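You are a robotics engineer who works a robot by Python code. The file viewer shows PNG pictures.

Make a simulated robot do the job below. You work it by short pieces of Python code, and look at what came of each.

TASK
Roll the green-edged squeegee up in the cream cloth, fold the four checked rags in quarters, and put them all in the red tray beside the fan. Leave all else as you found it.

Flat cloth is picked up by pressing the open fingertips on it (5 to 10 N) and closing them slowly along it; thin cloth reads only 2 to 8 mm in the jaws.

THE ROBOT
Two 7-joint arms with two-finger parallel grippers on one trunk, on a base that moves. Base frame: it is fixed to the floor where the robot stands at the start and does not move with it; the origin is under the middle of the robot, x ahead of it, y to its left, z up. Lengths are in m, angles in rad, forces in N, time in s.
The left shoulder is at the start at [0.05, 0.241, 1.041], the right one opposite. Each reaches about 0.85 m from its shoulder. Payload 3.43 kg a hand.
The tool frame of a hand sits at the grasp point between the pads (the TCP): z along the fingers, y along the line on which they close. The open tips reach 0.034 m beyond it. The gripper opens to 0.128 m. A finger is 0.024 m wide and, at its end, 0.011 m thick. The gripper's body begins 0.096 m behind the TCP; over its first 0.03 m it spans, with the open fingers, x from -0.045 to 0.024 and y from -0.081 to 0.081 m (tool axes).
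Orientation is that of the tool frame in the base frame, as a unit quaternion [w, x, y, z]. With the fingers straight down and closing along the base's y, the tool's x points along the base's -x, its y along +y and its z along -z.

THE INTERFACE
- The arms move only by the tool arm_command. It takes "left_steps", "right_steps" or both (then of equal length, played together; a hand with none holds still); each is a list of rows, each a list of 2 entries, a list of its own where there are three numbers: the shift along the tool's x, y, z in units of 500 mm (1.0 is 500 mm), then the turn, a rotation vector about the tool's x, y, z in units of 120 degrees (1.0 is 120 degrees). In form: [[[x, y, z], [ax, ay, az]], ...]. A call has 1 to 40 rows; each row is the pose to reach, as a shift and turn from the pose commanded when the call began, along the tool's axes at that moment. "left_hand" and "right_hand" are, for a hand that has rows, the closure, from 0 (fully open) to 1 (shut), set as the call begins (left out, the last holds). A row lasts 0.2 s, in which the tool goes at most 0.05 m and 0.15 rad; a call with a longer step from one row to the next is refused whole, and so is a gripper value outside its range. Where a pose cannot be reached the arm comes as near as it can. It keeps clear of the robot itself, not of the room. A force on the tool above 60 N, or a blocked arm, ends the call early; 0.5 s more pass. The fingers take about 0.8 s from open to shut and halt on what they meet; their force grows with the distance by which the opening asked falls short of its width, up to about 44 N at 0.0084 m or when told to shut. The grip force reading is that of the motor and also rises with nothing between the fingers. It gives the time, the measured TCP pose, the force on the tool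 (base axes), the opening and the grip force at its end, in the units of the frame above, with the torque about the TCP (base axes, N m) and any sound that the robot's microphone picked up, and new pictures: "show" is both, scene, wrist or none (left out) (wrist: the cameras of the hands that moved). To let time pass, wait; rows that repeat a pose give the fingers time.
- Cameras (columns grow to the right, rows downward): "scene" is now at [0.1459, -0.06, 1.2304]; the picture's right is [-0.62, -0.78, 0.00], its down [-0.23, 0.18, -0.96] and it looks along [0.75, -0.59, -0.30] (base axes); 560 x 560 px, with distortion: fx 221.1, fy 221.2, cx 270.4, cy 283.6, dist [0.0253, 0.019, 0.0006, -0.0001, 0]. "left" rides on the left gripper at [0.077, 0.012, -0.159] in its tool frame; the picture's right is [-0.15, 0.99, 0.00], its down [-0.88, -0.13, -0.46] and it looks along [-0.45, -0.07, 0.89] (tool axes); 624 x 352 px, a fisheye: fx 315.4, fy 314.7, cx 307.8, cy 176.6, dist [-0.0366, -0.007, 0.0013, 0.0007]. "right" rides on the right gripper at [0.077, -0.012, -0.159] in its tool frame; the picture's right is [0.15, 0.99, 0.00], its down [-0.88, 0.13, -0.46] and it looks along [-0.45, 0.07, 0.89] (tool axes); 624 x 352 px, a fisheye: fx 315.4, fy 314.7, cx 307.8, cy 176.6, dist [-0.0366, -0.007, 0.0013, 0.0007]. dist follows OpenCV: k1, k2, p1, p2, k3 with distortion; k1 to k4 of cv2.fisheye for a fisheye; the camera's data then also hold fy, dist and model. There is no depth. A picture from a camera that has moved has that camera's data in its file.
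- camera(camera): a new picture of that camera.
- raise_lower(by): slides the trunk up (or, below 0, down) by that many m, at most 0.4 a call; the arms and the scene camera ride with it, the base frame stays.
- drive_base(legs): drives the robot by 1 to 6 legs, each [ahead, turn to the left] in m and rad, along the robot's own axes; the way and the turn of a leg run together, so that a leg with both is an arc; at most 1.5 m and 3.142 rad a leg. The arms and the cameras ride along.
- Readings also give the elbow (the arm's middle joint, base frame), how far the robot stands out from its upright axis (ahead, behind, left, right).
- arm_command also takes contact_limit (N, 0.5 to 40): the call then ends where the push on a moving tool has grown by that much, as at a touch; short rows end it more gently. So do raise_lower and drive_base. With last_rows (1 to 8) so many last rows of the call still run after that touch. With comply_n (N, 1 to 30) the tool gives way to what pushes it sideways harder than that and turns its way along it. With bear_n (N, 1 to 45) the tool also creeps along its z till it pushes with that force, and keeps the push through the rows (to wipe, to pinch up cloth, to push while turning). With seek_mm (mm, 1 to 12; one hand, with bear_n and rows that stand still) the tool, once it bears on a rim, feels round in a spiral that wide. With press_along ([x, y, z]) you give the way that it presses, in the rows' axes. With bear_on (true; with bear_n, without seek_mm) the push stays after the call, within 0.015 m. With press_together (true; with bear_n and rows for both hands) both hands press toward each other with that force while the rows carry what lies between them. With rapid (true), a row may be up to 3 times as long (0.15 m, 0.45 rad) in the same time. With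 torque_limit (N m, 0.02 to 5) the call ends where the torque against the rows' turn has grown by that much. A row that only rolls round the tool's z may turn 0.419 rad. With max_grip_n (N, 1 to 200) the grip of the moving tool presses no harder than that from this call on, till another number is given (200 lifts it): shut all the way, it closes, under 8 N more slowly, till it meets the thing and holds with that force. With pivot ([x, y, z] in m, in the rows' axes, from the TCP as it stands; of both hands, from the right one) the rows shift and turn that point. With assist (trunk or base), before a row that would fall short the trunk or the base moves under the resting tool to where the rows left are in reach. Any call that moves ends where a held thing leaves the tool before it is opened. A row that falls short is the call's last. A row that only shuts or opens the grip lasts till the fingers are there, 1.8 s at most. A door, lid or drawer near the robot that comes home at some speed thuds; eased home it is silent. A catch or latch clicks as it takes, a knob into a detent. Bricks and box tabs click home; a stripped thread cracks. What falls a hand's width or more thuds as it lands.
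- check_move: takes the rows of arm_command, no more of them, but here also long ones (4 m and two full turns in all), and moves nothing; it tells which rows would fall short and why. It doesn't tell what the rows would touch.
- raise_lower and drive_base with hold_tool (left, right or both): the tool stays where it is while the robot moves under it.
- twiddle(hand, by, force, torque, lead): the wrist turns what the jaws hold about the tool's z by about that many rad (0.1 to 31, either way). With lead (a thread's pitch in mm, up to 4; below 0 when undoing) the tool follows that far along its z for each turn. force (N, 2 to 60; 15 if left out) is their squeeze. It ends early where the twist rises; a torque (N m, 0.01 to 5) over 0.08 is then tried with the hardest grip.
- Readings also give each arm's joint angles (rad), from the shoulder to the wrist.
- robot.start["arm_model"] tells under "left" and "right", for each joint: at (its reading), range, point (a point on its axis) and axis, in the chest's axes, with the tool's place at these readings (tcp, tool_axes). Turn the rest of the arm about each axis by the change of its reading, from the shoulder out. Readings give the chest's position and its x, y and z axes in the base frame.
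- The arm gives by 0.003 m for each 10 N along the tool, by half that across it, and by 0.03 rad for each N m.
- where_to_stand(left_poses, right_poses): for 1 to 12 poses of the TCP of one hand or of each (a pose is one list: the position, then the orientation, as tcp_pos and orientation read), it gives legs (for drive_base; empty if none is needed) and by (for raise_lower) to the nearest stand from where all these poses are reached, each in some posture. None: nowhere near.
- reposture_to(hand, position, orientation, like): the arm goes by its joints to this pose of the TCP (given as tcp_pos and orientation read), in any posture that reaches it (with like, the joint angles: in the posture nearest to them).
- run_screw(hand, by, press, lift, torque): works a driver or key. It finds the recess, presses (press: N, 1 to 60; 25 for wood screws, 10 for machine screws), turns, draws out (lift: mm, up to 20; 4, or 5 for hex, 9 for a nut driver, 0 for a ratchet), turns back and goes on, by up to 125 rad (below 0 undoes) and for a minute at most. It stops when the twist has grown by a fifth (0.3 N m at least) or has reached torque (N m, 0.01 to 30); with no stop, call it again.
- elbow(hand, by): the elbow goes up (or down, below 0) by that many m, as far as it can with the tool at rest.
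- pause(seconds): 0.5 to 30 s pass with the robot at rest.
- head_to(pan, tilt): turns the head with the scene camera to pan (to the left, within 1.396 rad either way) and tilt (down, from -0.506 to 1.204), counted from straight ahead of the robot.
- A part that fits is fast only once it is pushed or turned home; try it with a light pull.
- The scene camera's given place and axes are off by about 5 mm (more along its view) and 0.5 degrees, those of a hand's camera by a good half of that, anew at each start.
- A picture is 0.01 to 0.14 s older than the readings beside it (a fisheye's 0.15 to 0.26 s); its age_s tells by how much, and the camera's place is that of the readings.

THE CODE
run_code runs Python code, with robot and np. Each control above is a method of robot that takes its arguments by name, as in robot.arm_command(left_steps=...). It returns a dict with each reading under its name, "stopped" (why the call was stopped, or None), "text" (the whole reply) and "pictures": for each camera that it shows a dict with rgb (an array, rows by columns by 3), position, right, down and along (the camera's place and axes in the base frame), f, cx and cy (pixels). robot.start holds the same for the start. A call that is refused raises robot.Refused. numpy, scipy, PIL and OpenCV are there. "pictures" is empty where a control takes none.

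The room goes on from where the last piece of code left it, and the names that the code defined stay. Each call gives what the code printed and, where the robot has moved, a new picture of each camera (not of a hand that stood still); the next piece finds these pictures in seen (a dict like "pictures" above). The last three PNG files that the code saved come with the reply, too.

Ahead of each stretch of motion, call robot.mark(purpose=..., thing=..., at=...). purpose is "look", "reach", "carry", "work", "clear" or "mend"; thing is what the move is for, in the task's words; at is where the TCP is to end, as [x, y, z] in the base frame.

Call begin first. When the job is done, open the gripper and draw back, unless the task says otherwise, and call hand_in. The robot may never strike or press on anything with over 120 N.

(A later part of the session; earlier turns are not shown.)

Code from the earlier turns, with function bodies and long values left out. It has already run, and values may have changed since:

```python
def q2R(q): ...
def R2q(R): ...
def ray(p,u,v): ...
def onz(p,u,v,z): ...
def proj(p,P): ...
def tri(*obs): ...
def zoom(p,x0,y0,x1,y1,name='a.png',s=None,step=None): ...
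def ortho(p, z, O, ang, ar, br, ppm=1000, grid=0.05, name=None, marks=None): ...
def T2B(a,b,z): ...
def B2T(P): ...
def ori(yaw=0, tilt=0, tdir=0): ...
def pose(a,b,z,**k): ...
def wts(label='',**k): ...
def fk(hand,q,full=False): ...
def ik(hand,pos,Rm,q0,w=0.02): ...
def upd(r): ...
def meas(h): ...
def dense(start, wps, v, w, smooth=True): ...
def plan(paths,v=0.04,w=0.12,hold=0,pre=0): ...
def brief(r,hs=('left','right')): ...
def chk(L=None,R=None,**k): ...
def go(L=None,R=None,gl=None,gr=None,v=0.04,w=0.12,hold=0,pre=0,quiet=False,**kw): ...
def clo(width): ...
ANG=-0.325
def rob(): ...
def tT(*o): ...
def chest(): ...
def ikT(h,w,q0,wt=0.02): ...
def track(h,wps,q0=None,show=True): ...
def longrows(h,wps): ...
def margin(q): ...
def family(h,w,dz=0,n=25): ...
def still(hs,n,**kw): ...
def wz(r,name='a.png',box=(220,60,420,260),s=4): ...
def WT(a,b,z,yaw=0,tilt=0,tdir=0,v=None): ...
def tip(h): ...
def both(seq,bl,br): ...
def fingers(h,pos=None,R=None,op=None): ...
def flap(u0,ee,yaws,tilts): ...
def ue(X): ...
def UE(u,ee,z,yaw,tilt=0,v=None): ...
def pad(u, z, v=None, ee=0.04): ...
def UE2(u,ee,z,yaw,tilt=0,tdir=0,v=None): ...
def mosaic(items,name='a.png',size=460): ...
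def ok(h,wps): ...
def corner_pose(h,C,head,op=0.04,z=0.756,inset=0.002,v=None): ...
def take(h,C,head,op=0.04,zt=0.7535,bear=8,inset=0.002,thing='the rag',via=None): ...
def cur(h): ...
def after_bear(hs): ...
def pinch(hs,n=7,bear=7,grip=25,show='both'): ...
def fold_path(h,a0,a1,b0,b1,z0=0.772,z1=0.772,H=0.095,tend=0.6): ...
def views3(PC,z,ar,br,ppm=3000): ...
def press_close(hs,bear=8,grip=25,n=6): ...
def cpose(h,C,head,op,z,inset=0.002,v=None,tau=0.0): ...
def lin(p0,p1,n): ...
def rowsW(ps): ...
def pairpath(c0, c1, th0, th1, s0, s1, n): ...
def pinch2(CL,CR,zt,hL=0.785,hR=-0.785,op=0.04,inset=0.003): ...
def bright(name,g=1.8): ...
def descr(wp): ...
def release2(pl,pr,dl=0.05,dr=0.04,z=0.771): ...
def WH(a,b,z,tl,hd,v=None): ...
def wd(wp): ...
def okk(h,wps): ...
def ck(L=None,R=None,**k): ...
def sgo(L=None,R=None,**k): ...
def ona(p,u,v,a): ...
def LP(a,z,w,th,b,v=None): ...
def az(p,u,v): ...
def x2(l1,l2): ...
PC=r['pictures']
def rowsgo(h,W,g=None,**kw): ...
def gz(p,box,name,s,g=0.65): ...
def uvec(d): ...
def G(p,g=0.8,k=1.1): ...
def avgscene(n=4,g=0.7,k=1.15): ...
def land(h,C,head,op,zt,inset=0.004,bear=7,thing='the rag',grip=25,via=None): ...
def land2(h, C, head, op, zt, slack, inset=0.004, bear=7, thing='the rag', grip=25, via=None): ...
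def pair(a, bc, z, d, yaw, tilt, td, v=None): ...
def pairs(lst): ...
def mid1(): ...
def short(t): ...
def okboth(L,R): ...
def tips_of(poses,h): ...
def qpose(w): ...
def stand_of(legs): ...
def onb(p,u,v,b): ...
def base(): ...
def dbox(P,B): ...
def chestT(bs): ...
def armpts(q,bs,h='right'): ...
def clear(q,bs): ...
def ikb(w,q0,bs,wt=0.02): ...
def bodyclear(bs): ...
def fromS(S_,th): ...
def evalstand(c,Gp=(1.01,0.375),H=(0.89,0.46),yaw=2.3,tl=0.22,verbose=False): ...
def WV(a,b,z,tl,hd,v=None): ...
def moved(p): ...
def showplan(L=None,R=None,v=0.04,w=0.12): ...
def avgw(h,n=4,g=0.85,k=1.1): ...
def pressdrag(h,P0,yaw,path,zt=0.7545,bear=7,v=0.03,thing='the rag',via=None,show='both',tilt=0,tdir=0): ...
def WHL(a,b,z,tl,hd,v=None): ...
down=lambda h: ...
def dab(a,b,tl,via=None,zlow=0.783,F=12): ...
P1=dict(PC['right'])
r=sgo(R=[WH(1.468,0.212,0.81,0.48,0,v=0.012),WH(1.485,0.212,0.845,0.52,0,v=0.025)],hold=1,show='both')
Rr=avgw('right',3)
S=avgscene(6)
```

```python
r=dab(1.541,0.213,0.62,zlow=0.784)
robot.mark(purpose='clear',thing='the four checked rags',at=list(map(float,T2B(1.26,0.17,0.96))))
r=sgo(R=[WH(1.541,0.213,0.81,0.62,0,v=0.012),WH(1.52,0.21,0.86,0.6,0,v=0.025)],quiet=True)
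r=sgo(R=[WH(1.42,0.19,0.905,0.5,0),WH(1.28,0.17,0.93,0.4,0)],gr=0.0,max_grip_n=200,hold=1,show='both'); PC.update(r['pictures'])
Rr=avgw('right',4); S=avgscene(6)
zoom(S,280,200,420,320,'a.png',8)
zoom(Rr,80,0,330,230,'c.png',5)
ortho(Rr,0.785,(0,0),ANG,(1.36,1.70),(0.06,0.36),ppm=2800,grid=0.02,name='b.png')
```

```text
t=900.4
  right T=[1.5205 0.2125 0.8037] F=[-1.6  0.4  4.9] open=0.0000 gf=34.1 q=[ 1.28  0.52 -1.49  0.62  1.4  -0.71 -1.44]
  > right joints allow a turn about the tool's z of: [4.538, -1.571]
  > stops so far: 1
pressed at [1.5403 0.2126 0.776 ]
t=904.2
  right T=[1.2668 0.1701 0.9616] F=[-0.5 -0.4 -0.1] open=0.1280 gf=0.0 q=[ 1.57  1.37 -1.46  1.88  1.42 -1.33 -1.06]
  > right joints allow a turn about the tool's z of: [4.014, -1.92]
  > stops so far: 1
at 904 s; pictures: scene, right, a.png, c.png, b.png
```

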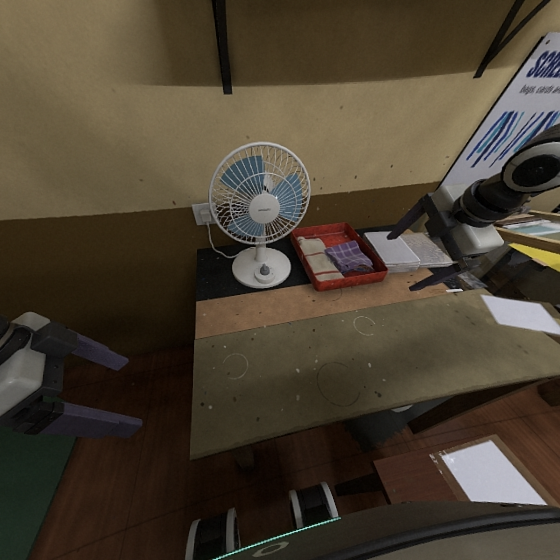

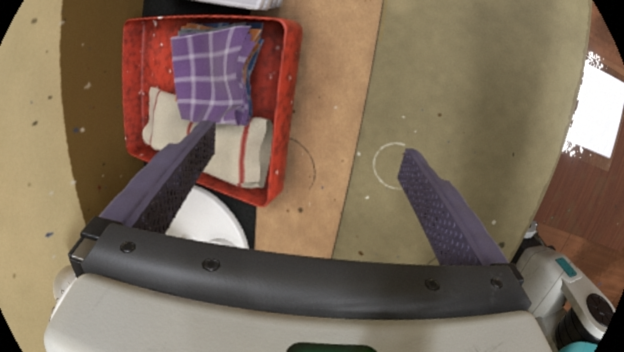

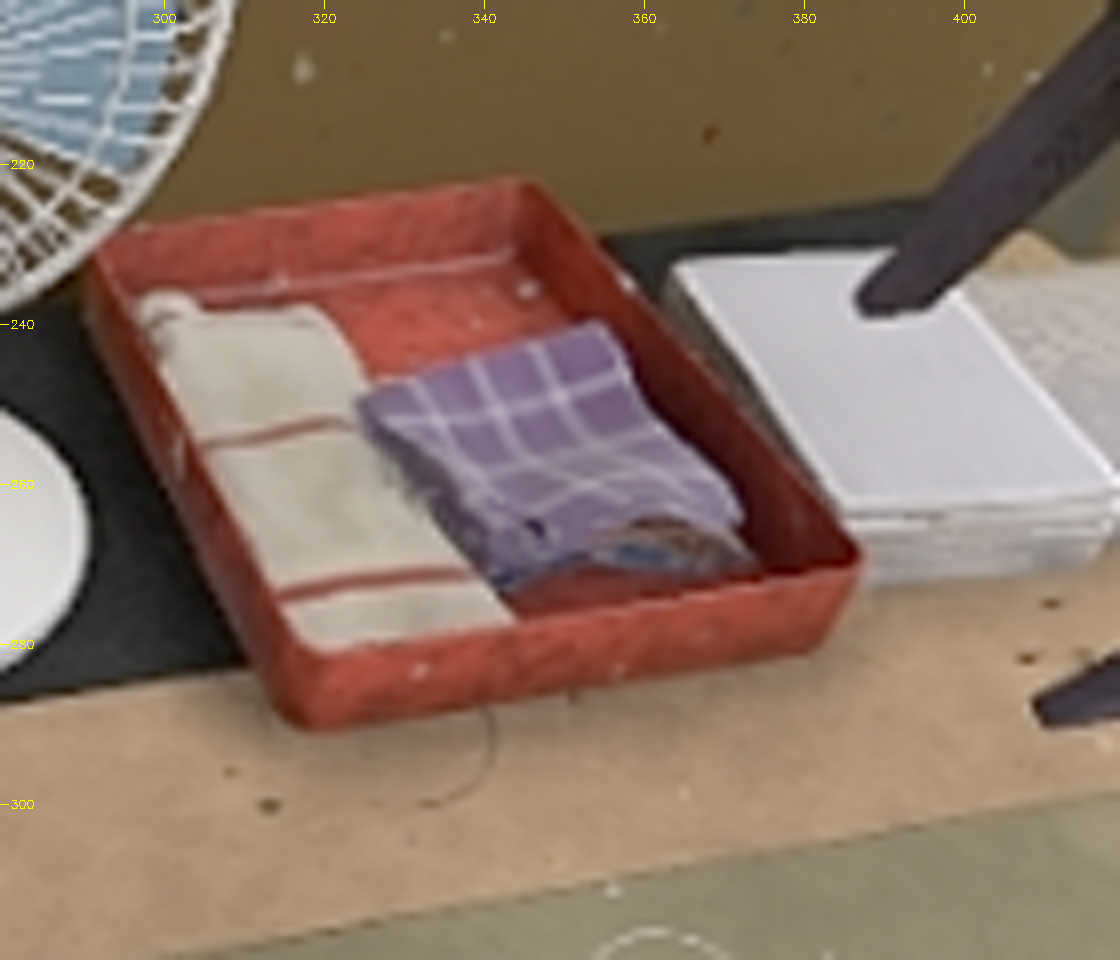

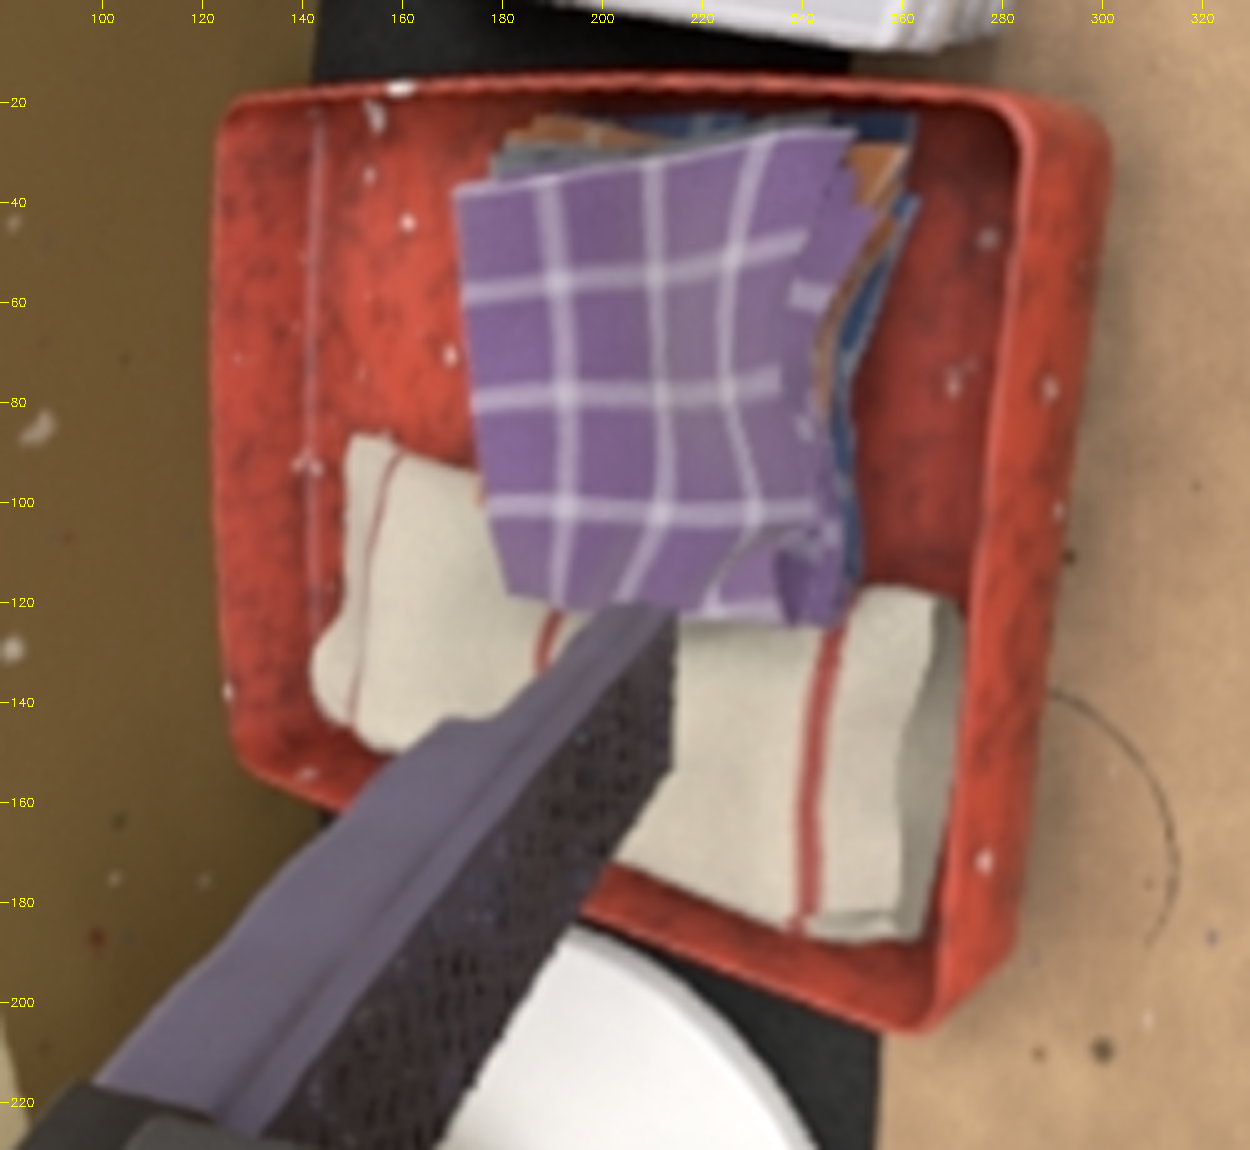

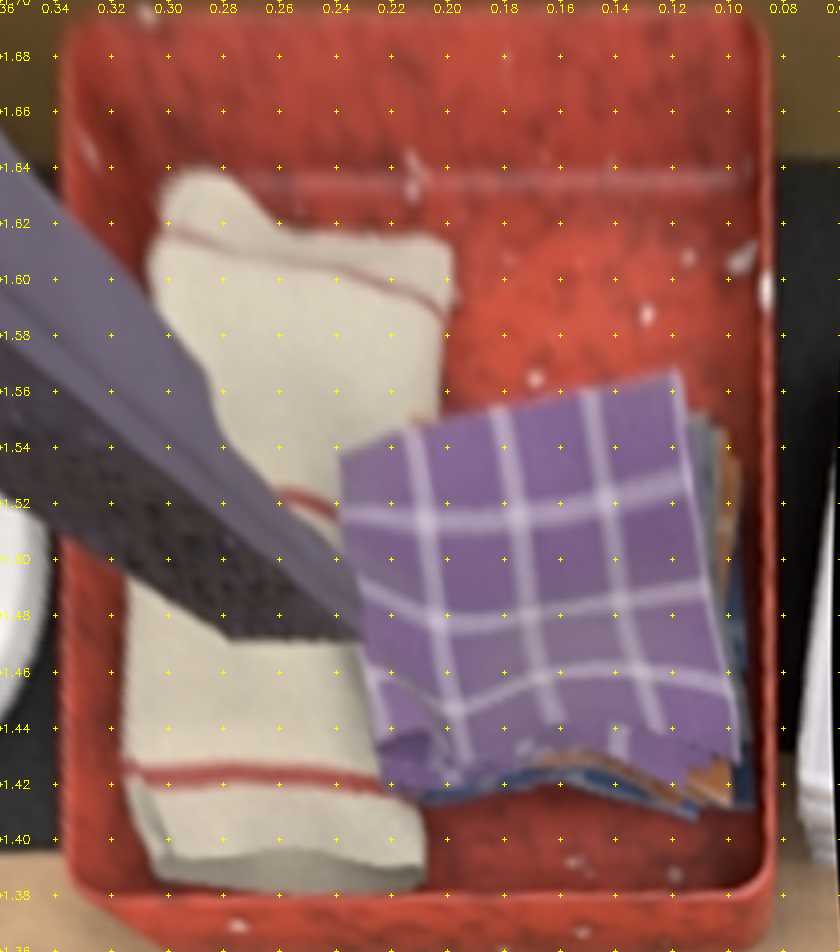

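```python
from PIL import Image
for c in ("scene","right"):
    r = robot.camera(camera=c)
    im = Image.fromarray(np.asarray(r["pictures"][c]["rgb"]).astype(np.uint8))
    im = im.resize((im.width*2, im.height*2), Image.LANCZOS)
    im.save(f"final_{c}.png")
print(r["text"][:1500])
```

```text
taken
at 904 s; pictures: final_scene.png, final_right.png
```

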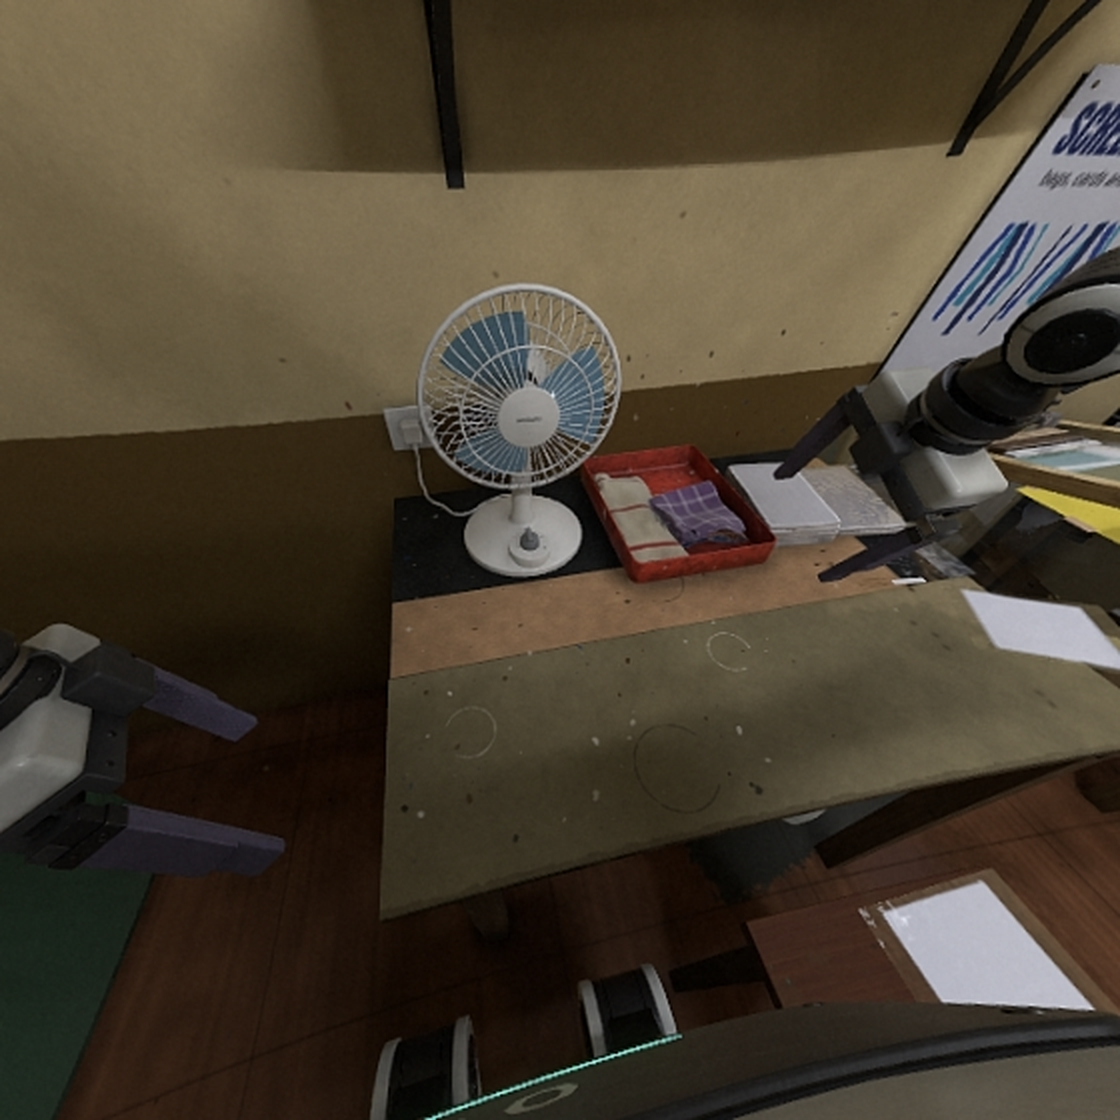

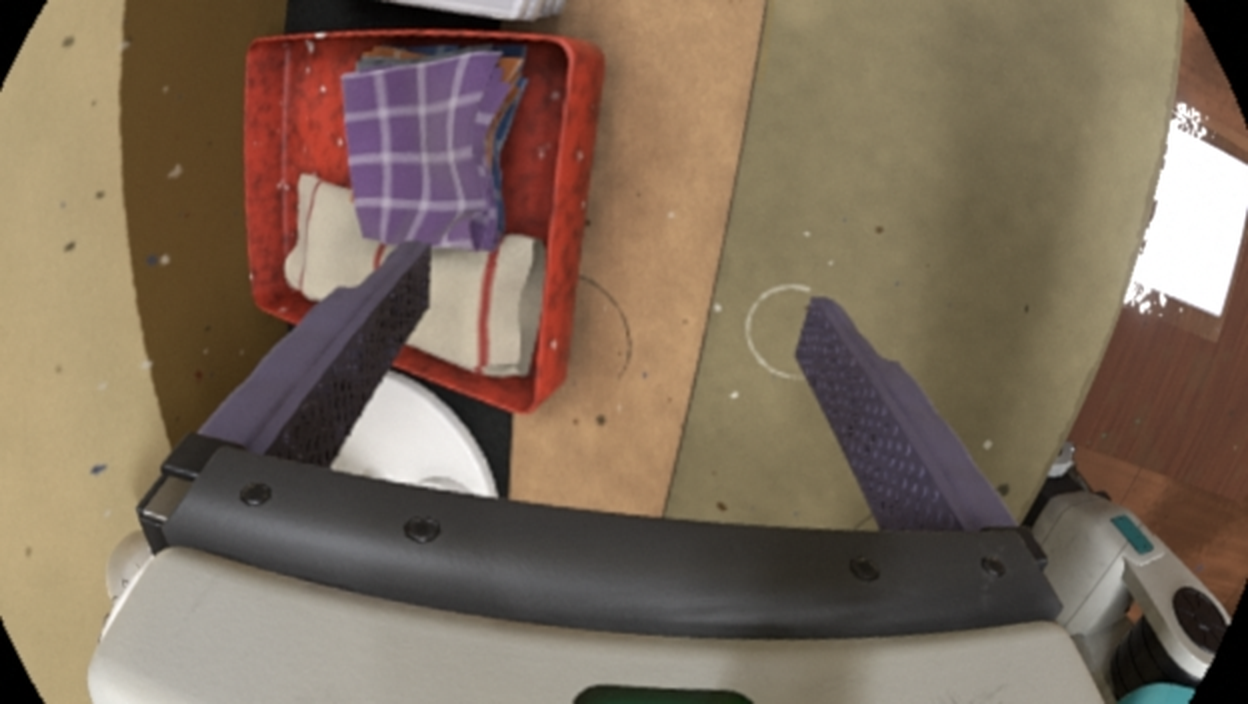

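Request:
hand_in()

```text
Handed in.
```

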